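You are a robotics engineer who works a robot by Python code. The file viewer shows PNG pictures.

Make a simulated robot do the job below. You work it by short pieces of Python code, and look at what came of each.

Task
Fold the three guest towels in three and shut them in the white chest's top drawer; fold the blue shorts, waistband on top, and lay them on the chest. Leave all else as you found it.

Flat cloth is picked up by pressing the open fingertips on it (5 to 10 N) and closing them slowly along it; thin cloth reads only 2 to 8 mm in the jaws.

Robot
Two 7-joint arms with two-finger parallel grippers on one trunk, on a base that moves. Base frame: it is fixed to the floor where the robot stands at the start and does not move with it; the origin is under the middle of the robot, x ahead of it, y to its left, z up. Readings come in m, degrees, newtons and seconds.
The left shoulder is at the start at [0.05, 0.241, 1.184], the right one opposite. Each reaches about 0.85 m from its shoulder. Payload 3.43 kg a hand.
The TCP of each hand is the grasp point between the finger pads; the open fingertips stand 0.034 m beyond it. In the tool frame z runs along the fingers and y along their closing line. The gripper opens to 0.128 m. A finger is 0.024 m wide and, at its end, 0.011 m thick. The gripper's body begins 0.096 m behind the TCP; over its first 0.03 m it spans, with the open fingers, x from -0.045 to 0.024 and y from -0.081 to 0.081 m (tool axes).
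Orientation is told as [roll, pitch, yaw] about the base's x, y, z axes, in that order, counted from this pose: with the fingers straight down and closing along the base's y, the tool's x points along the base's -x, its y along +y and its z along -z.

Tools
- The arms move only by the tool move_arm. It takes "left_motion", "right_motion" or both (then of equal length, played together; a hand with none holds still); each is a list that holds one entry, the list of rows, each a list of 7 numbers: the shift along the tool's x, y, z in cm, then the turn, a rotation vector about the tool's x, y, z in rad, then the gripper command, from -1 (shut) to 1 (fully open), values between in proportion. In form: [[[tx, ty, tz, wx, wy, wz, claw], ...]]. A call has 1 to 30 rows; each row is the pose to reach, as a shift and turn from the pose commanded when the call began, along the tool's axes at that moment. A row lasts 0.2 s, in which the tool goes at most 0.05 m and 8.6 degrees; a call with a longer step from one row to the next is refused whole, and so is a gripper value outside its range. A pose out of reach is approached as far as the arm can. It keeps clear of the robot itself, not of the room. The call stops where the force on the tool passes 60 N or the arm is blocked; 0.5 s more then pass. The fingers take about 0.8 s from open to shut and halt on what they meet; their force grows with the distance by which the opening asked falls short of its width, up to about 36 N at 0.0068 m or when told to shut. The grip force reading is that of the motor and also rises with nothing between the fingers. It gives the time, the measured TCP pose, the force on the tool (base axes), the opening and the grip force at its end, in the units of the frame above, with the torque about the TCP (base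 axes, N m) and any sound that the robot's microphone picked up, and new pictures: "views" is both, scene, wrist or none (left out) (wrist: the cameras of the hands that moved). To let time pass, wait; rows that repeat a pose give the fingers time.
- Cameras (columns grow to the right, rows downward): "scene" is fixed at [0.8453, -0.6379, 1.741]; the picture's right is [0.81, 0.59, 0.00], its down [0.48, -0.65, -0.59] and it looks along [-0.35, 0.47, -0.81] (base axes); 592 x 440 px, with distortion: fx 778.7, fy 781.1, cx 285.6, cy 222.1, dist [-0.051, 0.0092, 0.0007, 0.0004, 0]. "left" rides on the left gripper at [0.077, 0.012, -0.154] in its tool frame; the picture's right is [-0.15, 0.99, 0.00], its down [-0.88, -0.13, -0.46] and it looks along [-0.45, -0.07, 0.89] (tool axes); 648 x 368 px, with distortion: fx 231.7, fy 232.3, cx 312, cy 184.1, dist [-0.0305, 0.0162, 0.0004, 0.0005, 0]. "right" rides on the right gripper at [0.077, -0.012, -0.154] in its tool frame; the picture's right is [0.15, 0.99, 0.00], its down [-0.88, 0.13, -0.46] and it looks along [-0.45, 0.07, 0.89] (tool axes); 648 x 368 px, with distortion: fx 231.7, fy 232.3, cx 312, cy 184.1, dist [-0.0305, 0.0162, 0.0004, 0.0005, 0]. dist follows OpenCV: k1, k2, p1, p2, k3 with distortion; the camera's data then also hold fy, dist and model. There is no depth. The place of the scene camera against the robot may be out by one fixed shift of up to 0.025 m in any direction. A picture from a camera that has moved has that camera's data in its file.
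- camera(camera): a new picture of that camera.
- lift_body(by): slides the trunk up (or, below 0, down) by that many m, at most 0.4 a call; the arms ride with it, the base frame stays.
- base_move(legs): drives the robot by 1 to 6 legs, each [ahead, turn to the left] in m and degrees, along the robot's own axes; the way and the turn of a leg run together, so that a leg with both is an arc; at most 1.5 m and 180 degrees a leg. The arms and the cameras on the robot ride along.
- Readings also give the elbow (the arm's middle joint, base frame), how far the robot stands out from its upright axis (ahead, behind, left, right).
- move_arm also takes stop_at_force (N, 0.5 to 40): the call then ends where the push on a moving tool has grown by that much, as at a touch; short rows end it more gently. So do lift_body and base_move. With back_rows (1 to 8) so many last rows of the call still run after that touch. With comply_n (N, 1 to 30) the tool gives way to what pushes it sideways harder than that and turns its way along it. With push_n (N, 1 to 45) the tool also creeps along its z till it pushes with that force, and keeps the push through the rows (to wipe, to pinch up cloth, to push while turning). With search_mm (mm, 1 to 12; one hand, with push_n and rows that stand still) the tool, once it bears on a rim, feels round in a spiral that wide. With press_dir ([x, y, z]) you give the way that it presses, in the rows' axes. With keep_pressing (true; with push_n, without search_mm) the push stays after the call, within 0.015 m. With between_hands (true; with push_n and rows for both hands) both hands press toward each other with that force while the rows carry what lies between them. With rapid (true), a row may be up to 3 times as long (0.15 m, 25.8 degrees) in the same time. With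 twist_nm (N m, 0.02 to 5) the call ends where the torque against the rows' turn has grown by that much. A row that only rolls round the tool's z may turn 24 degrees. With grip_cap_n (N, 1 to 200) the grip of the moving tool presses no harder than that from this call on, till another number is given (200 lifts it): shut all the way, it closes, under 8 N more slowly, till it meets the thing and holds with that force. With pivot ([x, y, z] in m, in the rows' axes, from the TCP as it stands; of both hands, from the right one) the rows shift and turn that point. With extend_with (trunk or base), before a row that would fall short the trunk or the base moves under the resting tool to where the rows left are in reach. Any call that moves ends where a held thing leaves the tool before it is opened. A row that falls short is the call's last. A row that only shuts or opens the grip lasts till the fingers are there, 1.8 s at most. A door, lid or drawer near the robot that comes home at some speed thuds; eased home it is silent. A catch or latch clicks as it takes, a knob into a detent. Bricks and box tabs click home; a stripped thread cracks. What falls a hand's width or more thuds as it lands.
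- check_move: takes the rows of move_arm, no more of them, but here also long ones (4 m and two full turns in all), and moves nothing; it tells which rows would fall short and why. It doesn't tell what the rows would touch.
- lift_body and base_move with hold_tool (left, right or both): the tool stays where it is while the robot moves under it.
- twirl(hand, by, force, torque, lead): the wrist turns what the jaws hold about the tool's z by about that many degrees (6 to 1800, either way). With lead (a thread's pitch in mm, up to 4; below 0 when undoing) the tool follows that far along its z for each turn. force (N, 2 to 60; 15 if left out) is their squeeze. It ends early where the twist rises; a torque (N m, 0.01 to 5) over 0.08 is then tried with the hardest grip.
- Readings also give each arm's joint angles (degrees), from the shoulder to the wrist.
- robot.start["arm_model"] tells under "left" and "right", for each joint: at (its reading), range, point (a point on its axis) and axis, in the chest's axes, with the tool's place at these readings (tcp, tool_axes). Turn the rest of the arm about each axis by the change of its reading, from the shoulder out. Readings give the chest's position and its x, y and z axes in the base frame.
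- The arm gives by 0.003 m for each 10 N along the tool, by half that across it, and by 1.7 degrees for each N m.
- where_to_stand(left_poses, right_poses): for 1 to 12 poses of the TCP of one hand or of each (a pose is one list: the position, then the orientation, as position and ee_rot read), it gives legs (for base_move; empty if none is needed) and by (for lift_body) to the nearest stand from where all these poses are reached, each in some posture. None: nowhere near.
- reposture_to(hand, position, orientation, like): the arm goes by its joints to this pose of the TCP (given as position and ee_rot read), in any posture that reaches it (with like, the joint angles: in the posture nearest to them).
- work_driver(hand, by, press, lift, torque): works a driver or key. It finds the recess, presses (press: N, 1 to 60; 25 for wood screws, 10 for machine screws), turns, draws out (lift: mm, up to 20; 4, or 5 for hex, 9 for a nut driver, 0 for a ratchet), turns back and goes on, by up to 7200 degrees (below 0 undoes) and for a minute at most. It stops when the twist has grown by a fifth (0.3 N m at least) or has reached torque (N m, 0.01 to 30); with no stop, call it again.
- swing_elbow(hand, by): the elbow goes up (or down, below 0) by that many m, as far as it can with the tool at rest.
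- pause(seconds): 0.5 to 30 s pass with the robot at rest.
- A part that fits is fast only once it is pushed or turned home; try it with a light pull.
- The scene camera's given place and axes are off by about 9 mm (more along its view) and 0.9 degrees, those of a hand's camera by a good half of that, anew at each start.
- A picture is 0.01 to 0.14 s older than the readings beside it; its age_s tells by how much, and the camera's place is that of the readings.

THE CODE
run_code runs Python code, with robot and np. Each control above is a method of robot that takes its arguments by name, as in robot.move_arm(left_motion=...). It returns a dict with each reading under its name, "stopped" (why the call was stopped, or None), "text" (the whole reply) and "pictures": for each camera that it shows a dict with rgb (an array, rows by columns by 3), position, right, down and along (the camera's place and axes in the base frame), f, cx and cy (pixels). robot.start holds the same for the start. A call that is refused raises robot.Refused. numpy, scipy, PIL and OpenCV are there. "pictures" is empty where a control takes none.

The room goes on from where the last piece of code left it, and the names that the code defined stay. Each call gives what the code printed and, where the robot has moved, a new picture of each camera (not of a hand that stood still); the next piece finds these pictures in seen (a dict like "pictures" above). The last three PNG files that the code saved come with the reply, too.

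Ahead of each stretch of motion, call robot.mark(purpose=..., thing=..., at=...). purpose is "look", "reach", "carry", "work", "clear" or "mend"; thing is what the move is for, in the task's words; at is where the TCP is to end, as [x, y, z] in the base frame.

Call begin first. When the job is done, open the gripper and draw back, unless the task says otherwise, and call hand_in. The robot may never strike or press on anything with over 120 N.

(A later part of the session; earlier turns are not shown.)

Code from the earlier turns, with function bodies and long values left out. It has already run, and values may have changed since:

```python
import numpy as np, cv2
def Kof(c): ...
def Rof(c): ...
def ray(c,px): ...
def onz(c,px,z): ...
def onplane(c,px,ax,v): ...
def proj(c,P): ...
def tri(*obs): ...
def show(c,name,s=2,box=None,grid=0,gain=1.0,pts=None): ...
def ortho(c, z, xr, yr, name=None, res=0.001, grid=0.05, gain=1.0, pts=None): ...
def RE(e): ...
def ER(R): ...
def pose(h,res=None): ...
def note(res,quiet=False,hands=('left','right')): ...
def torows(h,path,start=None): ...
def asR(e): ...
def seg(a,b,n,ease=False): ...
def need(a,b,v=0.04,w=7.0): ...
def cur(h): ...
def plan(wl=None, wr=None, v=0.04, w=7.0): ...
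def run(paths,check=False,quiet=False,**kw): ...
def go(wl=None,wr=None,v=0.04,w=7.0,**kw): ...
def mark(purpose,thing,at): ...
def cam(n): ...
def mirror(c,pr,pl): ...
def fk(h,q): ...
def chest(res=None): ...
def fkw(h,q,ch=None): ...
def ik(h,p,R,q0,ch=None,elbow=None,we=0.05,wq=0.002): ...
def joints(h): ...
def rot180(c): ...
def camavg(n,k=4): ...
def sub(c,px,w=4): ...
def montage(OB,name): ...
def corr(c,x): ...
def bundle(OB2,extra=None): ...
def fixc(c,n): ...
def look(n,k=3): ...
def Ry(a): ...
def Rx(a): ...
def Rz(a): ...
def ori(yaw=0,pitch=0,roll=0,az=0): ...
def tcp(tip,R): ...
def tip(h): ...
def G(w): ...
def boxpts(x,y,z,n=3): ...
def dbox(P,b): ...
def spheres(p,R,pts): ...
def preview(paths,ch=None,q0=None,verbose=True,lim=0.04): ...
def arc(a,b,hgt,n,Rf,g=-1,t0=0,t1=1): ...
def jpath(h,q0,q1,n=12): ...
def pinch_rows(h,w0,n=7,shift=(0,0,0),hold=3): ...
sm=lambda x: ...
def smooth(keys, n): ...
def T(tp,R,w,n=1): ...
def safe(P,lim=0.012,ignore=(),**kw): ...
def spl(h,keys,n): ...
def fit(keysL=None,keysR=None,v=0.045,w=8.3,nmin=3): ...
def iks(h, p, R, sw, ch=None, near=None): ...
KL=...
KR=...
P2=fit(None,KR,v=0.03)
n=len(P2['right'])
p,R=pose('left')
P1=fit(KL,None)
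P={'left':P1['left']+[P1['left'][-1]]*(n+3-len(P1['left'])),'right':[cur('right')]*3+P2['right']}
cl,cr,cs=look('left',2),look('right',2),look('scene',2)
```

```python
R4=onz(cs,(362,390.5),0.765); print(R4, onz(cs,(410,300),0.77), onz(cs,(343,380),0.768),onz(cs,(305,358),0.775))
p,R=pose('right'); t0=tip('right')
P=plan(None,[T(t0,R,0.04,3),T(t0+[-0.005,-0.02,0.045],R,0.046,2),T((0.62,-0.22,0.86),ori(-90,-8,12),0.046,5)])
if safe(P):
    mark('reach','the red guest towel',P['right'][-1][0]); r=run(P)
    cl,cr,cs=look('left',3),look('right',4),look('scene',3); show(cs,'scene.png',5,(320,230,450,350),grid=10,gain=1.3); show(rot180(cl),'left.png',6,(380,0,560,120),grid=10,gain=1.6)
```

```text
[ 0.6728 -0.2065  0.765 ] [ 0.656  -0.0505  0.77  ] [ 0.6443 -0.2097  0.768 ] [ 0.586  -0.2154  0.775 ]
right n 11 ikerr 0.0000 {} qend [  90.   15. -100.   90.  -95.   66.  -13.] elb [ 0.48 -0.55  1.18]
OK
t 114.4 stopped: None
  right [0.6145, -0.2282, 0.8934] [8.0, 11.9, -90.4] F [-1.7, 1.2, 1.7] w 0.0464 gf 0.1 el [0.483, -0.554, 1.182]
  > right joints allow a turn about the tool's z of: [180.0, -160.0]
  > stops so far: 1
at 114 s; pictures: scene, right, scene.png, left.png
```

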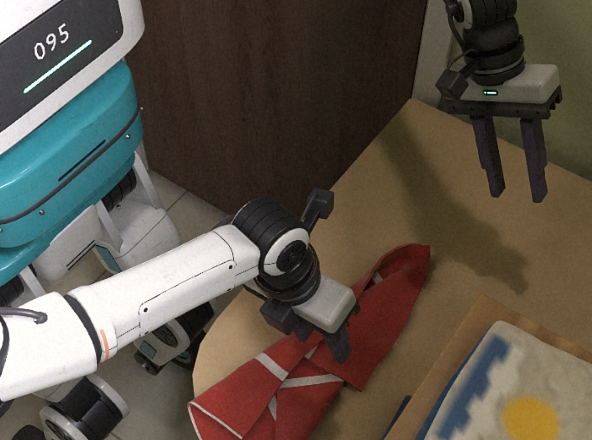

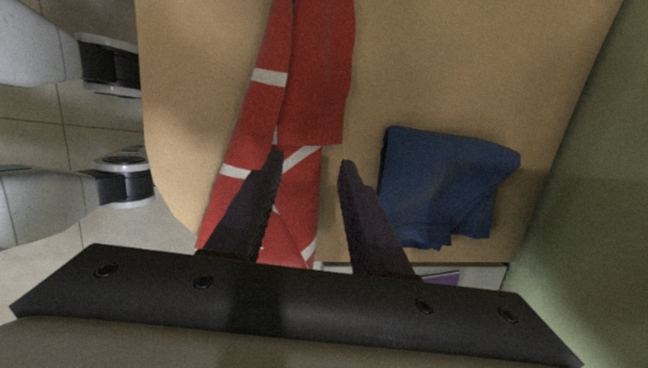

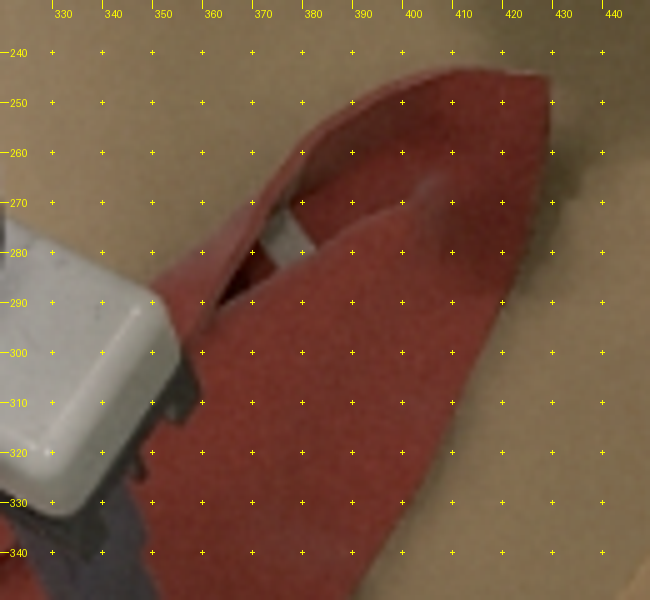

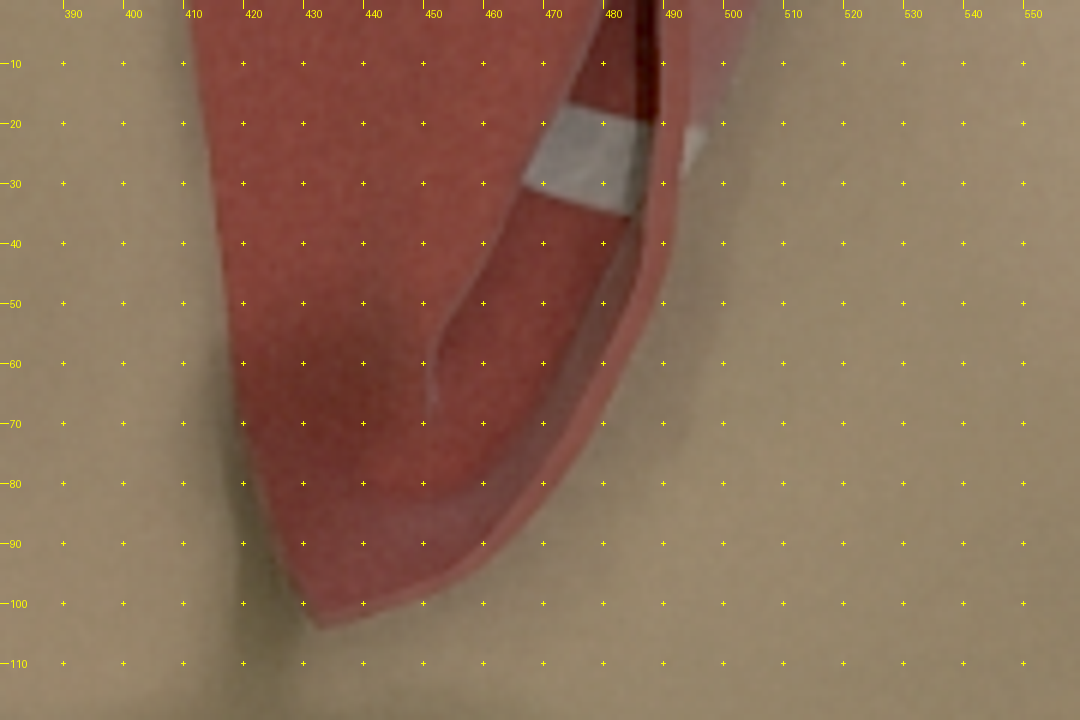

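```python
a1=rot180(cl); b1=rot180(cr)
print('R2',tri((cs,(429.5,245)),(a1,(432.5,104))),'R4',tri((cs,(362,390.5)),(b1,(341,143))))
print('edge',tri((cs,(408,243)),(a1,(466,89))),tri((cs,(377,270)),(a1,(487,36))))
ortho(cs,0.767,(0.52,0.74),(-0.27,0.07),'a.png',res=0.0003,grid=0.02,gain=1.5)
ortho(cl,0.767,(0.54,0.72),(-0.1,0.07),'b.png',res=0.0003,grid=0.02,gain=1.6)
ortho(cr,0.767,(0.54,0.74),(-0.27,-0.1),'c.png',res=0.0003,grid=0.02,gain=1.6);
```

```text
R2 (array([0.637 , 0.0342, 0.7927]), [0.0001, 0.0001]) R4 (array([ 0.6723, -0.2064,  0.764 ]), [0.0004, 0.0004])
edge (array([0.606 , 0.0209, 0.7893]), [0.0023, 0.0023]) (array([ 0.5886, -0.0317,  0.7658]), [0.0008, 0.0008])
at 114 s; pictures: a.png, b.png, c.png
```

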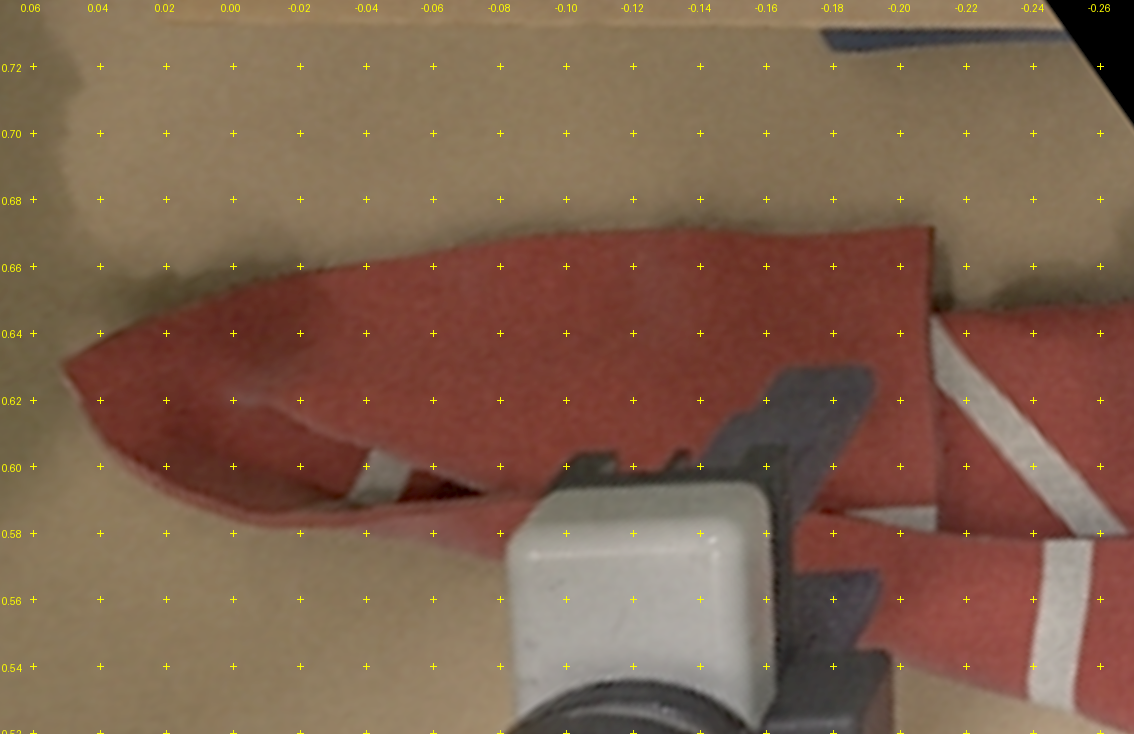

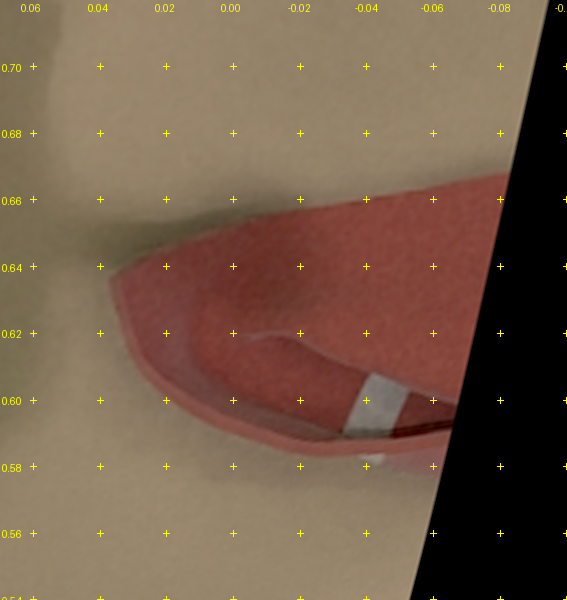

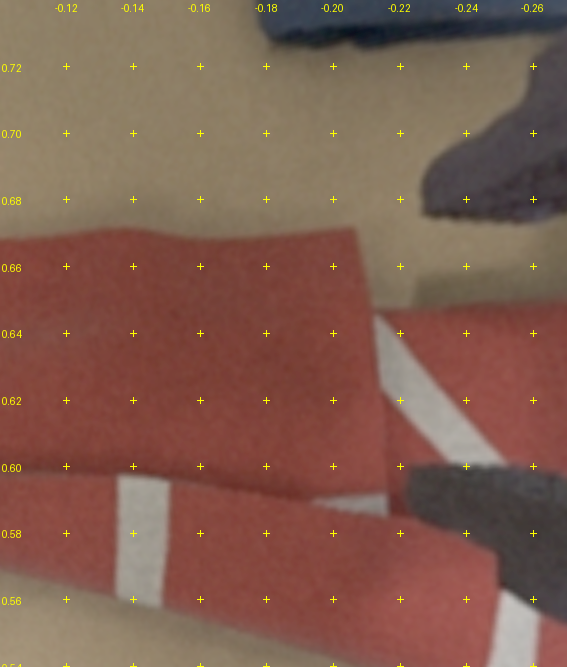

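```python
RL=ori(107,0,0); RR=ori(-90,5,15)
aL=np.array((0.640,0.012,0.763)); aR=np.array((0.6645,-0.188,0.7665))
P=fit([((0.66,0.02,0.87),ori(104,-5,0),0.042),(aL+[0,0,0.04],RL,0.042),(aL+[0,0,0.012],RL,0.042)],[(aR+[-0.005,-0.005,0.04],RR,0.034),(aR+[0,0,0.012],RR,0.034)],v=0.035)
P={h:P[h]+seg(P[h][-1],(tcp(a,R),R,P[h][-1][2]),3) for h,a,R in (('left',aL,RL),('right',aR,RR))}
P={h:P[h]+[P[h][-1]]*2 for h in P}
if safe(P):
    mark('reach','the red guest towel',P['right'][-1][0]); r=run(P); print(tip('left'),tip('right'))
```

```text
left n 13 ikerr 0.0000 {'wallL': (0.037, 'elb', 0)} qend [  96.   38. -128.   84.  -81.   57.  -31.] elb [0.44 0.17 1.19]
right n 13 ikerr 0.0000 {'shelf': (0.011, 'wr', 6)} qend [ 76.  -3. -97.  44. -81.  68. -47.] elb [ 0.48 -0.46  1.1 ]
NOT OK
at 114 s; pictures: scene
```

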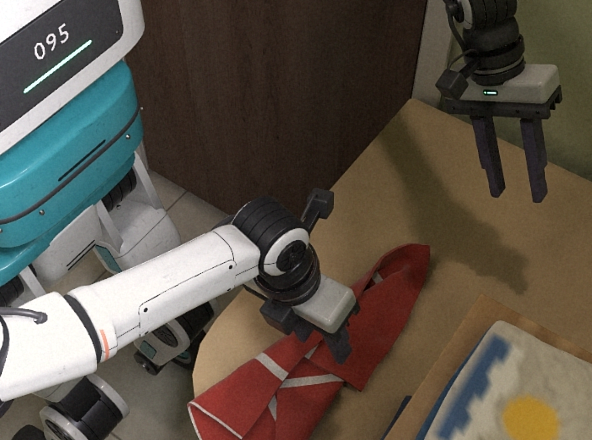

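```python
RR=ori(-90,3,15)
P=fit([((0.66,0.02,0.87),ori(104,-5,0),0.042),(aL+[0,0,0.04],RL,0.042),(aL+[0,0,0.012],RL,0.042)],[(aR+[-0.005,-0.005,0.04],RR,0.034),(aR+[0,0,0.012],RR,0.034)],v=0.035)
P={h:P[h]+seg(P[h][-1],(tcp(a,R),R,P[h][-1][2]),3) for h,a,R in (('left',aL,RL),('right',aR,RR))}
P={h:P[h]+[P[h][-1]]*2 for h in P}
if safe(P):
    mark('reach','the red guest towel',P['right'][-1][0]); r=run(P); print(tip('left'),tip('right'))
    cl,cr=look('left',3),look('right',4); show(cl,'left.png',5,(240,140,440,290),gain=1.6); show(cr,'right.png',5,(240,140,440,290),gain=1.6)
```

```text
left n 13 ikerr 0.0000 {'wallL': (0.037, 'elb', 0)} qend [  96.   38. -128.   84.  -81.   57.  -31.] elb [0.44 0.17 1.19]
right n 13 ikerr 0.0000 {'shelf': (0.02, 'wr', 6)} qend [ 76.  -1. -98.  49. -82.  66. -44.] elb [ 0.48 -0.47  1.11]
OK
t 117.1 stopped: None
  left [0.6401, 0.0125, 0.7989] [-0.3, -0.3, 107.0] F [-0.1, 0.7, 1.6] w 0.0425 gf 0.0 el [0.436, 0.173, 1.186]
  right [0.6663, -0.1958, 0.8021] [-3.0, 15.1, -89.9] F [-1.2, -0.5, 7.5] w 0.0335 gf 0.3 el [0.48, -0.469, 1.106]
  > left joints allow a turn about the tool's z of: [140.0, -200.0]
  > right joints allow a turn about the tool's z of: [220.0, -120.0]
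  > stops so far: 1
[0.6402 0.0127 0.7649] [ 0.6645 -0.187   0.7693]
at 117 s; pictures: scene, right, left, left.png, right.png
```

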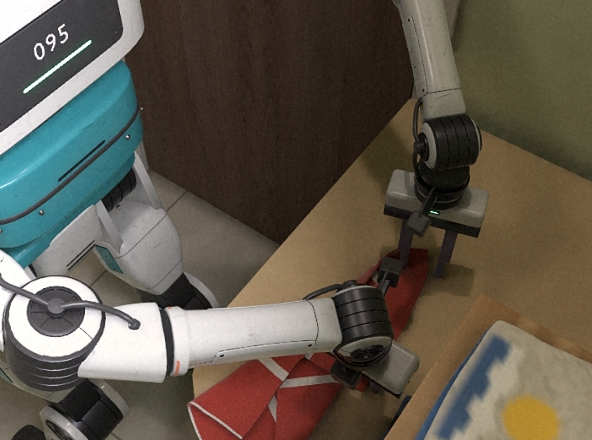

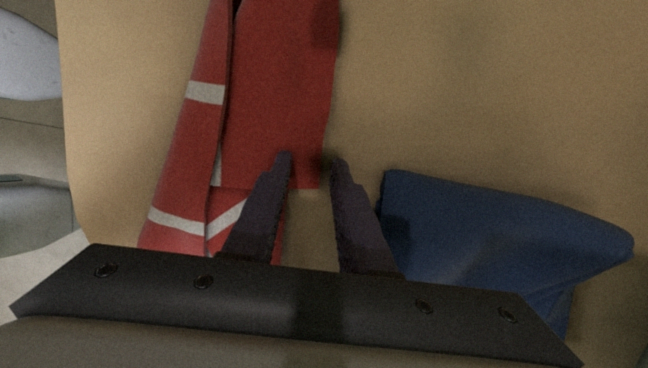

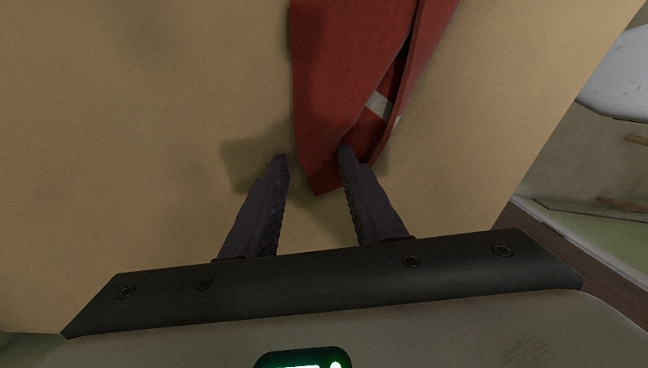

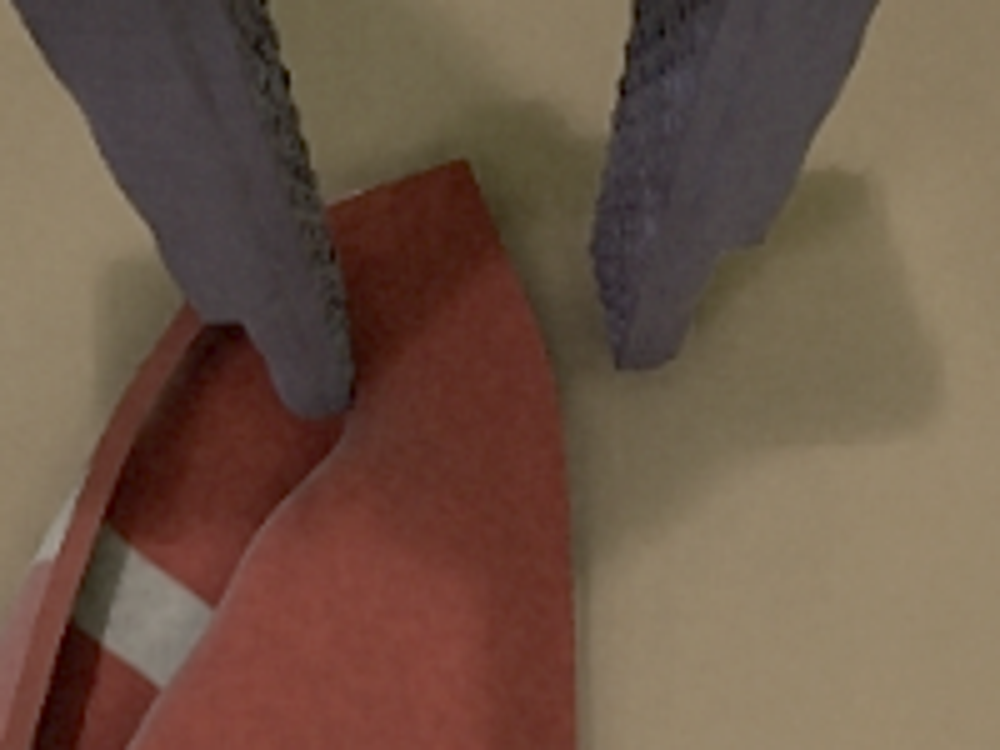

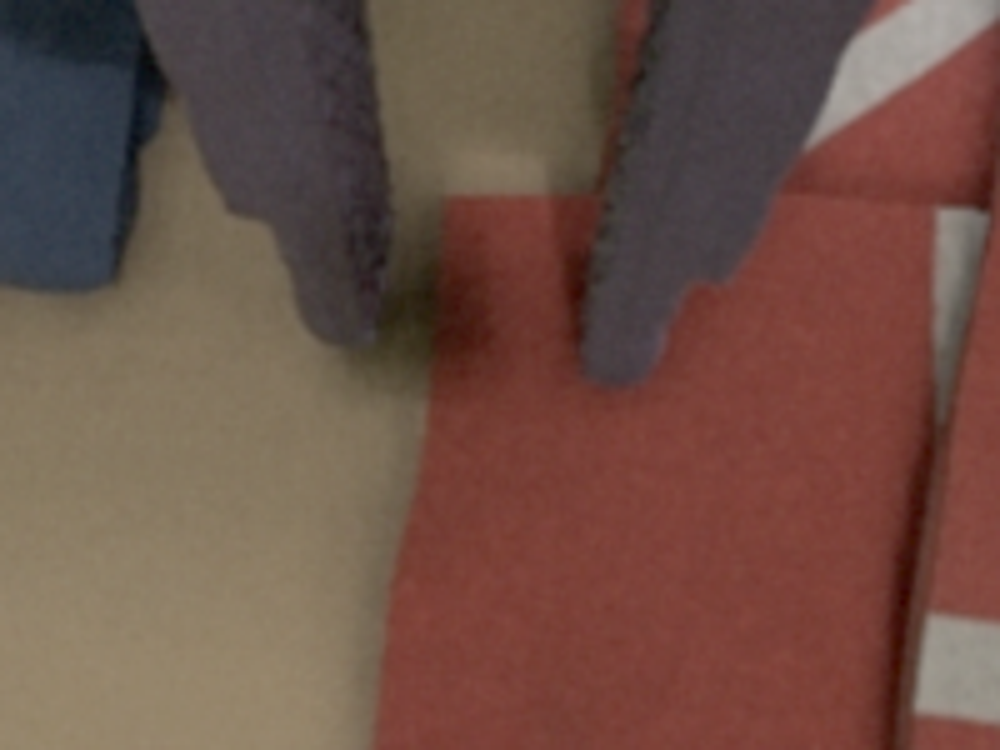

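```python
nL=np.array([np.cos(np.radians(17)),np.sin(np.radians(17)),0])
r=run({'left':pinch_rows('left',0.042,n=6,shift=-0.012*nL+[0,0,-0.001]),'right':pinch_rows('right',0.034,n=6,shift=(0,0,-0.002))})
cl,cr=look('left',3),look('right',4); show(cl,'left.png',5,(240,140,440,290),gain=1.6); show(cr,'right.png',5,(240,140,440,290),gain=1.6)
```

```text
t 119.5 stopped: None
  left [0.6315, 0.0093, 0.798] [-0.6, 0.0, 107.1] F [3.3, -0.1, 2.4] w 0.0074 gf 4.6 el [0.433, 0.177, 1.187]
  right [0.6663, -0.1956, 0.7992] [-2.9, 15.0, -89.7] F [-0.9, 0.1, 6.0] w 0.0012 gf 35.9 el [0.48, -0.468, 1.1049]
  > left joints allow a turn about the tool's z of: [140.0, -200.0]
  > right joints allow a turn about the tool's z of: [220.0, -120.0]
  > stops so far: 1
at 120 s; pictures: scene, right, left, left.png, right.png
```

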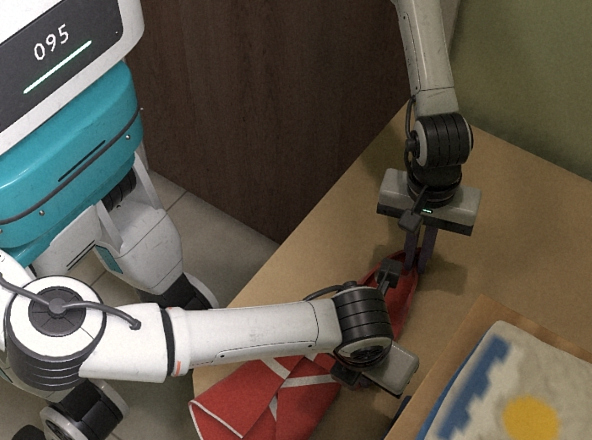

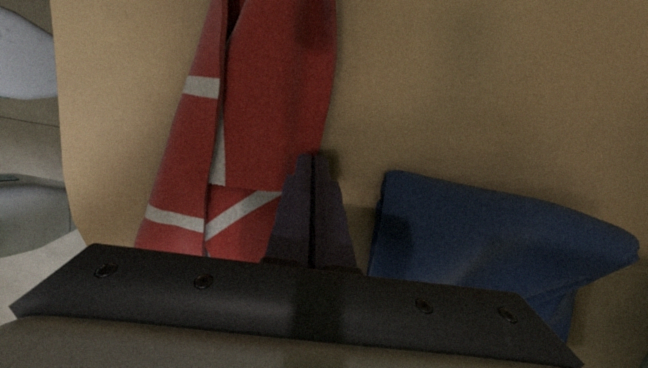

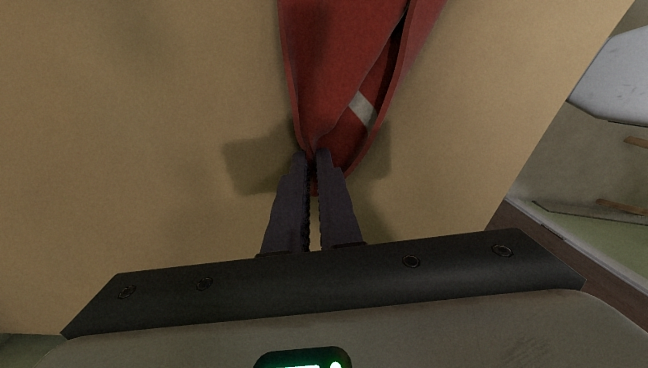

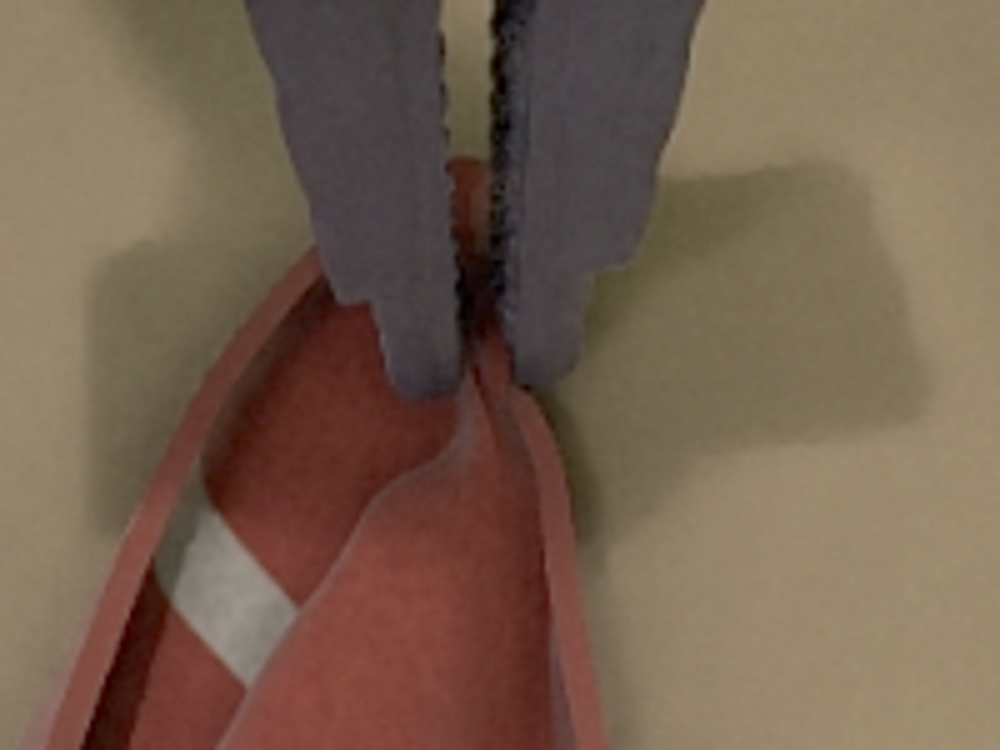

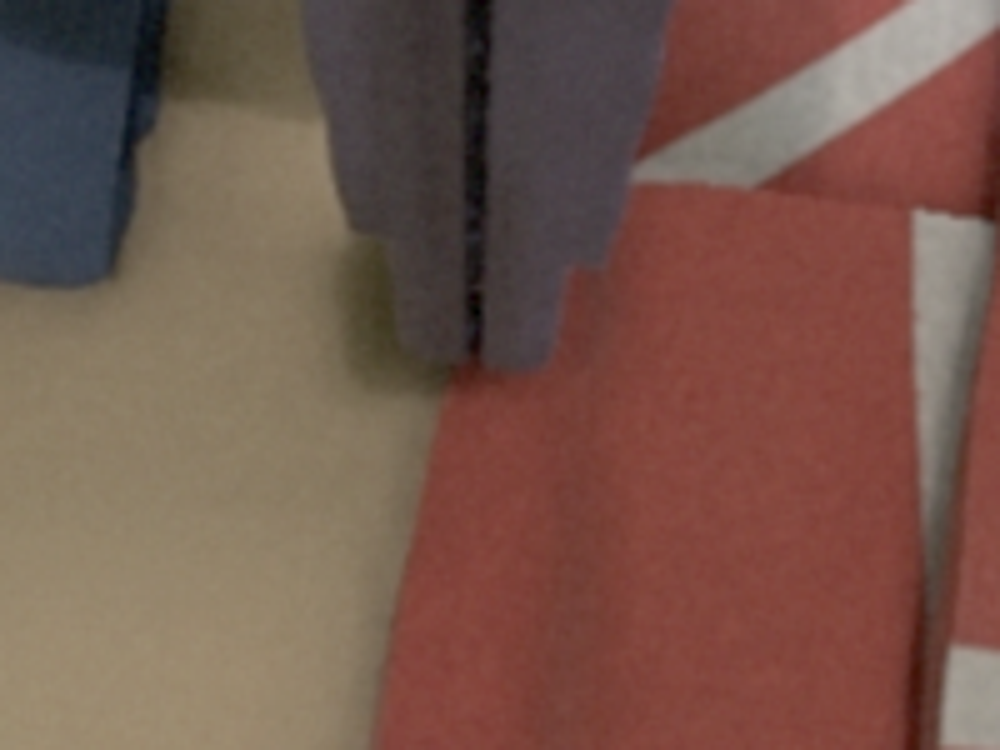

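```python
t0=tip('right'); R=pose('right')[1]; RR=ori(-90,0,5)
P=plan(None,[T(t0+[0.032,0.003,0.0],R,0,5),T(t0+[0.03,0.003,0.02],R,0,2),T((0.674,-0.185,0.785),RR,0.042,3)])
if safe(P,lim=-0.02):
    pass
```

```text
right n 10 ikerr 0.0000 {'shelf': (-0.011, 'wr', 6)} qend [  81.   -9. -102.   42.  -85.   72.  -39.] elb [ 0.48 -0.42  1.13]
OK
at 120 s; pictures: scene
```

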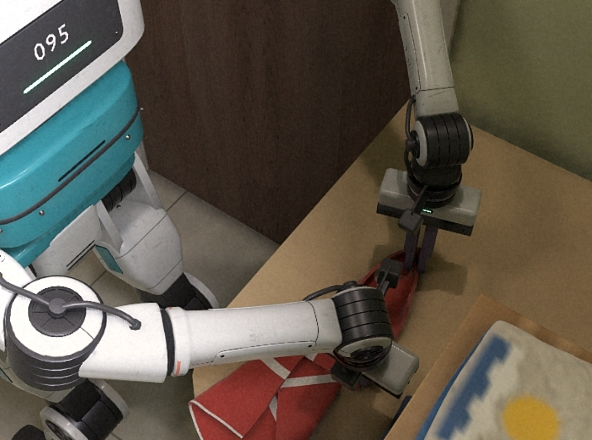

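```python
Rd=ori(-90,-5,12)
P=plan(None,[T(t0+[0.032,0.003,0.0],Rd,0,5),T(t0+[0.03,0.003,0.02],Rd,0,2),T((0.674,-0.185,0.785),RR,0.042,3)])
if safe(P):
    mark('mend','the red guest towel',P['right'][-1][0]); r=run(P)
    cr=look('right',4); ortho(cr,0.765,(0.58,0.74),(-0.26,-0.1),'c.png',res=0.0003,grid=0.02,gain=1.6);
```

```text
right n 10 ikerr 0.0000 {'shelf': (0.023, 'wr', 9)} qend [  81.   -9. -102.   42.  -85.   72.  -39.] elb [ 0.48 -0.42  1.13]
OK
t 122.0 stopped: None
  right [0.6739, -0.1886, 0.8171] [0.0, 5.2, -89.9] F [-0.2, 2.6, 1.8] w 0.0417 gf 0.0 el [0.478, -0.426, 1.125]
  > right joints allow a turn about the tool's z of: [210.0, -130.0]
  > stops so far: 1
at 122 s; pictures: scene, right, c.png
```

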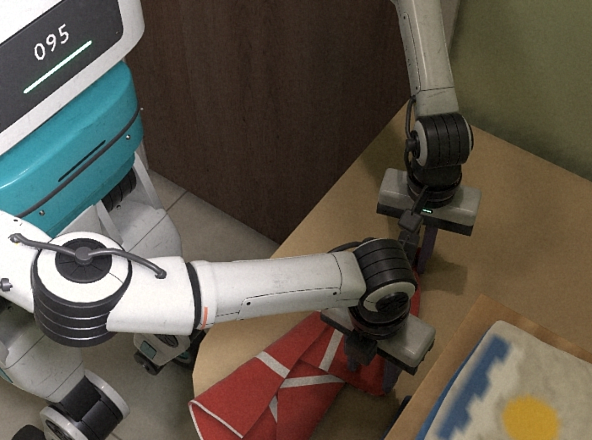

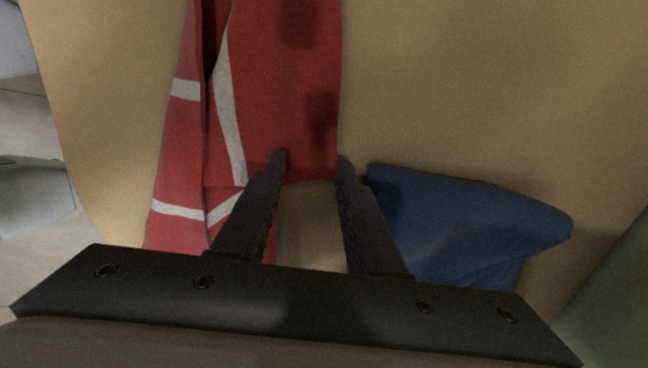

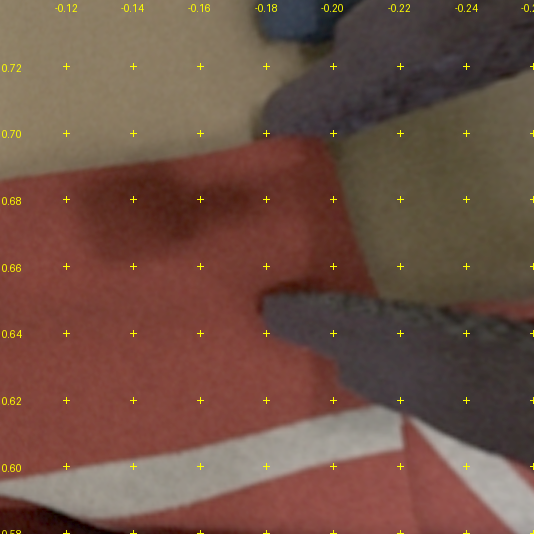

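```python
aR=np.array((0.676,-0.182,0.7625))
P=plan(None,[T(aR+[0,0,0.006],RR,0.042,2),T(aR,RR,0.042,2),T(aR,RR,0.042,1)])
r=run(P); print(tip('right'))
if 4<r['right_ft_force'][2]<14:
    r=run({'right':pinch_rows('right',0.042,n=7,shift=(-0.008,0,0))})
cr=look('right',4); show(cr,'right.png',5,(240,140,440,290),gain=1.6)
```

```text
t 123.0 stopped: None
  right [0.6762, -0.1849, 0.8008] [-0.2, 4.9, -90.2] F [-2.5, 0.1, 9.7] w 0.0421 gf 0.3 el [0.472, -0.41, 1.114]
  > right joints allow a turn about the tool's z of: [210.0, -130.0]
  > stops so far: 1
[ 0.6761 -0.182   0.7669]
t 125.4 stopped: None
  right [0.67, -0.1842, 0.7989] [0.4, 4.9, -90.0] F [0.9, 1.9, 5.8] w 0.0059 gf 5.6 el [0.475, -0.419, 1.115]
  > right joints allow a turn about the tool's z of: [210.0, -130.0]
  > stops so far: 1
at 125 s; pictures: scene, right, right.png
```

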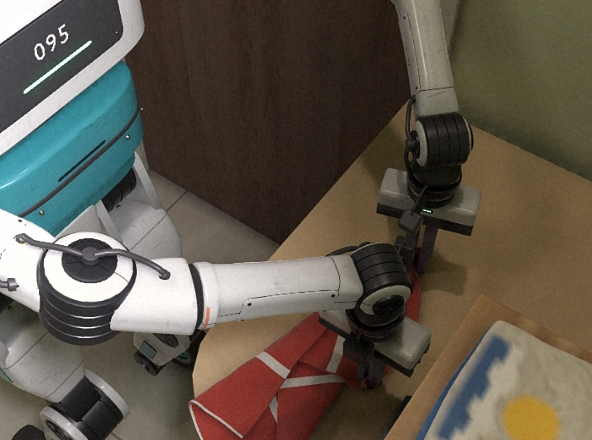

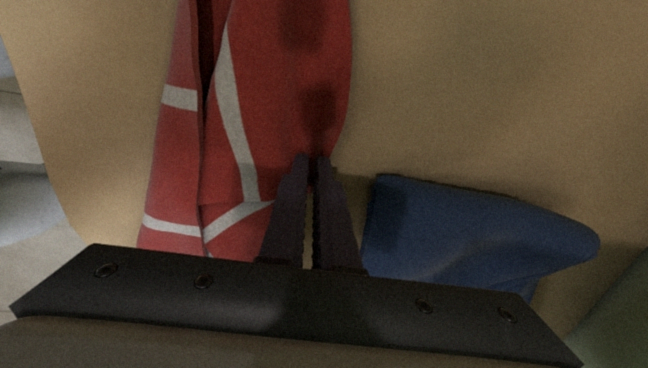

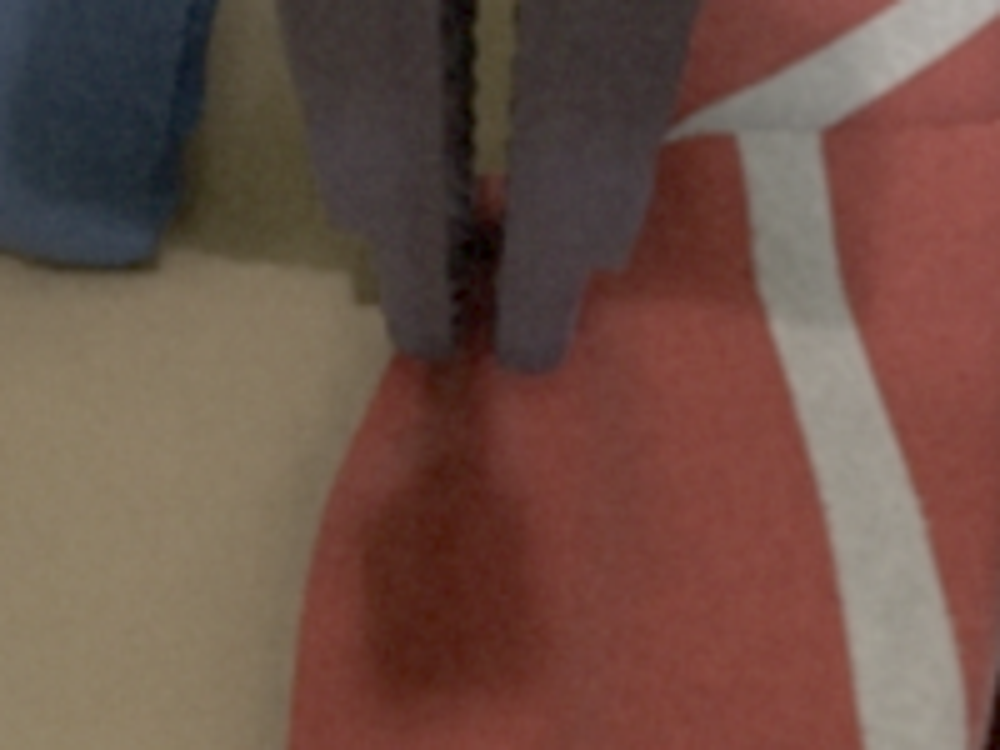

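```python
tl,tr=tip('left'),tip('right'); print(tl,tr)
YL,YR=0.064,-0.139
def both(keys,ts=(0,12)):
    return [((x,YL,z),ori(90,pt,ts[0]),0) for x,z,pt in keys],[((x,YR,z),ori(-90,pt,ts[1]),0) for x,z,pt in keys]
KL=[((0.635,0.022,0.85),ori(100,-10,0),0),((0.65,0.05,0.98),ori(92,-32,0),0),((0.67,YL,1.13),ori(90,-48,0),0)]
KR=[((0.655,-0.175,0.85),ori(-90,-12,6),0),((0.655,-0.15,0.98),ori(-90,-32,10),0),((0.67,YR,1.13),ori(-90,-48,12),0)]
PL=fit(KL,KR,v=0.035); safe(PL)
```

```text
[0.6315 0.0093 0.764 ] [ 0.6702 -0.1813  0.765 ]
left n 12 ikerr 0.0000 {'wallL': (-0.014, 'elb', 11)} qend [ 135.   72. -113.  124. -106.   70.  -35.] elb [0.27 0.28 1.25]
right n 12 ikerr 0.0000 {'shelf': (0.047, 'wr', 0)} qend [ 118.    1.  -94.   94. -111.   79.   13.] elb [ 0.45 -0.48  1.33]
NOT OK
at 125 s; pictures: scene
```

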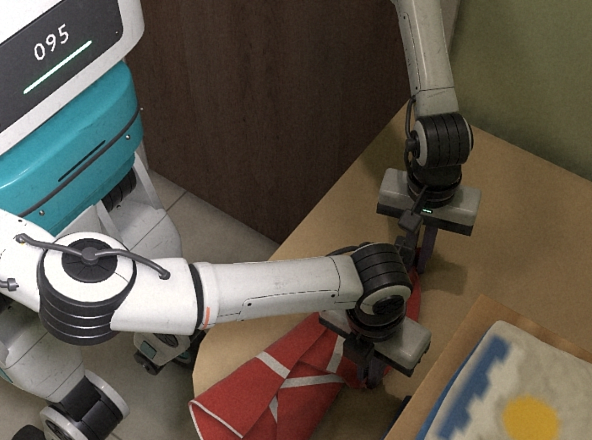

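```python
for x,pt,ro in [(0.68,-30,8),(0.72,-35,8),(0.72,-45,10),(0.70,-25,5),(0.72,-30,10)]:
    KL=[((0.64,0.022,0.85),ori(100,-8,2),0),((0.5*(x+0.64),0.05,0.98),ori(92,pt*0.7,ro),0),((x,YL,1.12),ori(90,pt,ro),0)]
    KR=[((0.655,-0.175,0.85),ori(-90,-14,8),0),((0.5*(x+0.64),-0.15,0.98),ori(-90,-35,14),0),((x,YR,1.12),ori(-90,-48,16),0)]
    PL=fit(KL,KR,v=0.035); print(x,pt,ro); safe(PL)
```

```text
0.68 -30 8
left n 12 ikerr 0.0000 {'wallL': (0.031, 'elb', 9)} qend [ 135.   55. -115.  105.  -90.   81.  -45.] elb [0.33 0.23 1.31]
right n 12 ikerr 0.0000 {'shelf': (0.049, 'wr', 0)} qend [ 115.    3.  -94.   95. -115.   76.   16.] elb [ 0.46 -0.49  1.31]
OK
0.72 -35 8
left n 12 ikerr 0.0000 {'wallL': (0.036, 'elb', 9)} qend [ 132.   53. -116.  102.  -95.   74.  -45.] elb [0.34 0.23 1.31]
right n 12 ikerr 0.0000 {} qend [ 114.    2.  -96.   87. -115.   72.   10.] elb [ 0.46 -0.48  1.3 ]
OK
0.72 -45 10
left n 12 ikerr 0.0000 {'wallL': (0.02, 'elb', 10)} qend [ 133.   59. -118.  113. -108.   69.  -37.] elb [0.32 0.25 1.29]
right n 12 ikerr 0.0000 {} qend [ 114.    2.  -96.   87. -115.   72.   10.] elb [ 0.46 -0.48  1.3 ]
OK
0.7 -25 5
left n 13 ikerr 0.0000 {'wallL': (0.041, 'elb', 8)} qend [ 132.   51. -114.   94.  -84.   82.  -51.] elb [0.35 0.22 1.31]
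right n 13 ikerr 0.0000 {'shelf': (0.047, 'wr', 0)} qend [ 115.    3.  -95.   92. -115.   74.   13.] elb [ 0.46 -0.49  1.31]
OK
0.72 -30 10
left n 13 ikerr 0.0000 {} qend [ 132.   49. -116.   96.  -91.   79.  -48.] elb [0.35 0.21 1.32]
right n 13 ikerr 0.0000 {'shelf': (0.048, 'wr', 0)} qend [ 114.    2.  -96.   87. -115.   72.   10.] elb [ 0.46 -0.48  1.3 ]
OK
at 125 s; pictures: scene
```

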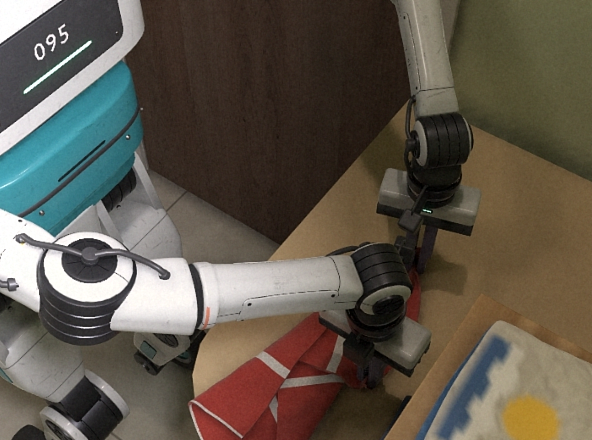

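```python
x,pt,ro=0.69,-25,3
KL=[((0.64,0.022,0.85),ori(100,-8,2),0),((0.67,0.05,0.98),ori(92,pt*0.7,ro),0),((x,YL,1.16),ori(90,pt,ro),0)]
KR=[((0.655,-0.175,0.85),ori(-90,-14,8),0),((0.67,-0.15,0.98),ori(-90,-35,14),0),((x,YR,1.16),ori(-90,-48,18),0)]
PL=fit(KL,KR,v=0.03)
if safe(PL,lim=0.025):
    mark('work','the red guest towel',PL['right'][-1][0]); r=run(PL); print(joints('left'),joints('right'))
    cs=look('scene',1); show(cs,'scene.png',2,gain=1.3)
```

```text
left n 16 ikerr 0.0000 {'wallL': (0.036, 'elb', 9)} qend [ 135.   51. -111.   91.  -80.   86.  -53.] elb [0.34 0.22 1.32]
right n 16 ikerr 0.0000 {'shelf': (0.045, 'wr', 0)} qend [ 118.    4.  -92.   91. -111.   75.   12.] elb [ 0.45 -0.49  1.32]
OK
t 129.1 stopped: None
  left [0.6762, 0.0603, 1.1884] [-24.4, -3.4, 90.3] F [0.3, -2.4, -0.1] w 0.0043 gf 35.9 el [0.343, 0.217, 1.324]
  right [0.6658, -0.1459, 1.1791] [47.5, 17.7, -90.3] F [-3.9, 1.5, 1.8] w 0.0055 gf 4.7 el [0.451, -0.491, 1.332]
  > left joints allow a turn about the tool's z of: [120.0, -230.0]
  > right joints allow a turn about the tool's z of: [190.0, -180.0]
  > stops so far: 1
[ 134.4   50.1 -111.4   90.9  -80.1   86.2  -52.7] [ 119.4    3.5  -93.7   91.1 -109.4   73.7   12. ]
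at 129 s; pictures: scene, right, left, scene.png
```

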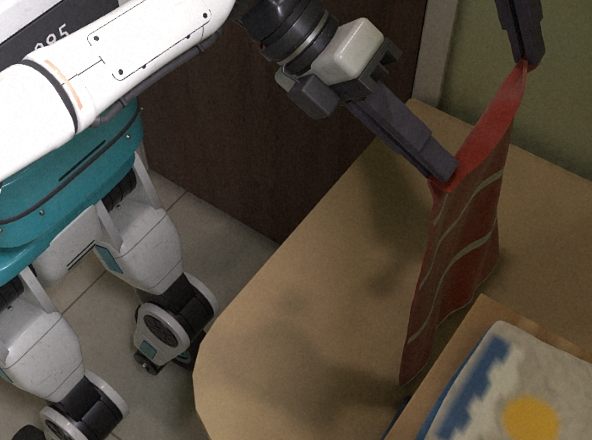

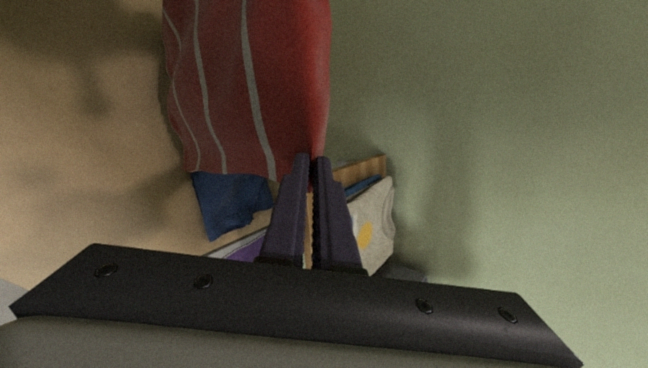

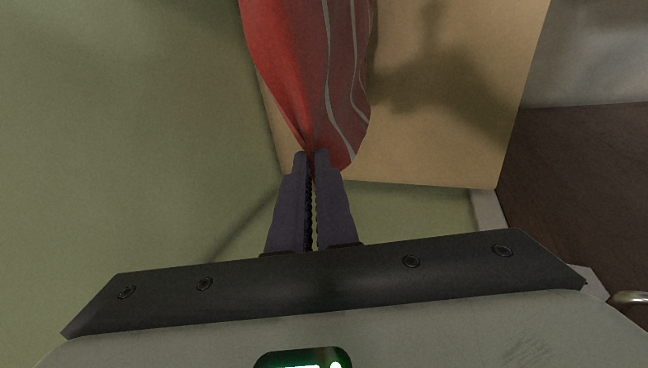

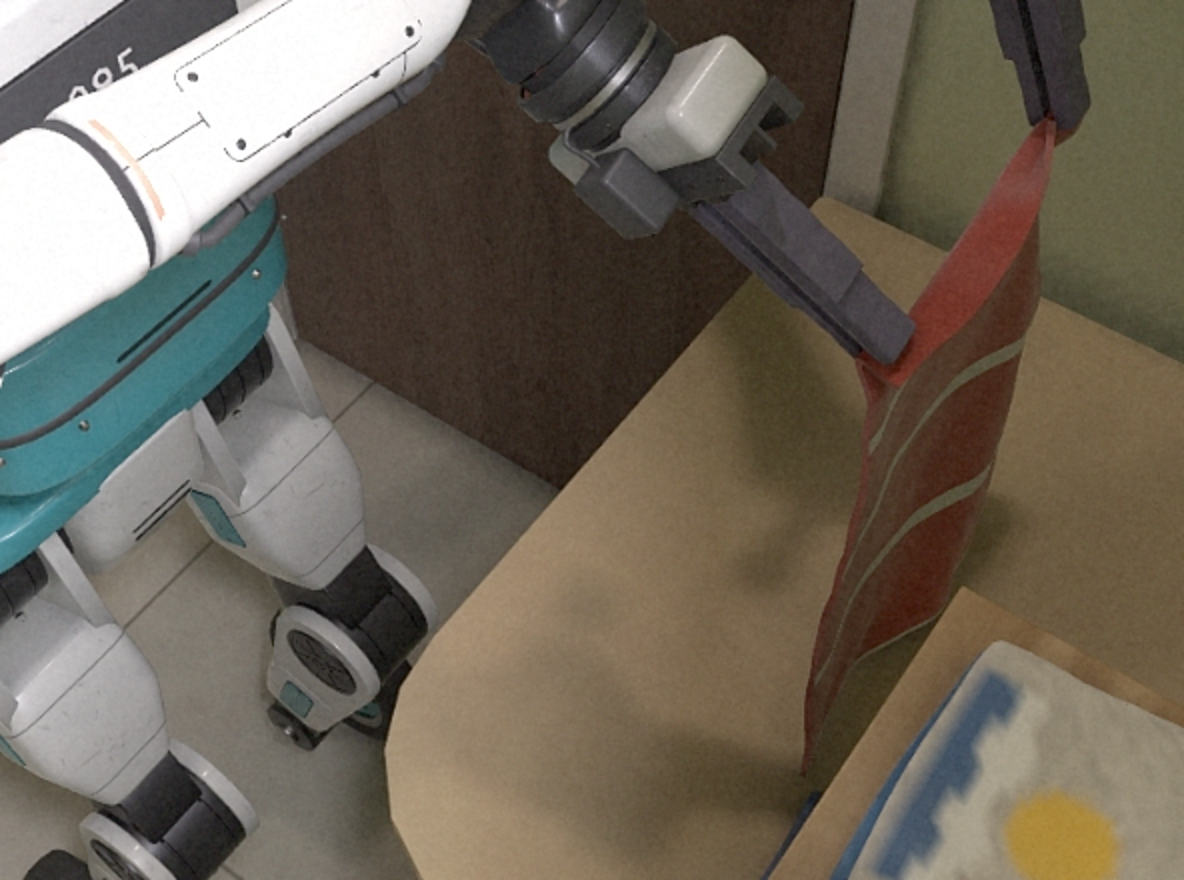

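```python
cs=look('scene',1); cr=look('right',1); cl=look('left',1)
show(cs,'a.png',5,(380,230,520,400),grid=10,gain=1.6); show(rot180(cr),'b.png',5,(140,0,300,200),grid=10,gain=1.7); show(rot180(cl),'c.png',5,(290,0,430,190),grid=10,gain=1.7)
for px in [(402,387),(428,331),(474,306)]: print([onz(cs,px,z) for z in (0.765,0.785)])
```

```text
[array([ 0.7141, -0.1712,  0.765 ]), array([ 0.7167, -0.1805,  0.785 ])]
[array([ 0.701 , -0.0767,  0.765 ]), array([ 0.7039, -0.088 ,  0.785 ])]
[array([ 0.7355, -0.0029,  0.765 ]), array([ 0.7377, -0.0157,  0.785 ])]
at 132 s; pictures: a.png, b.png, c.png
```

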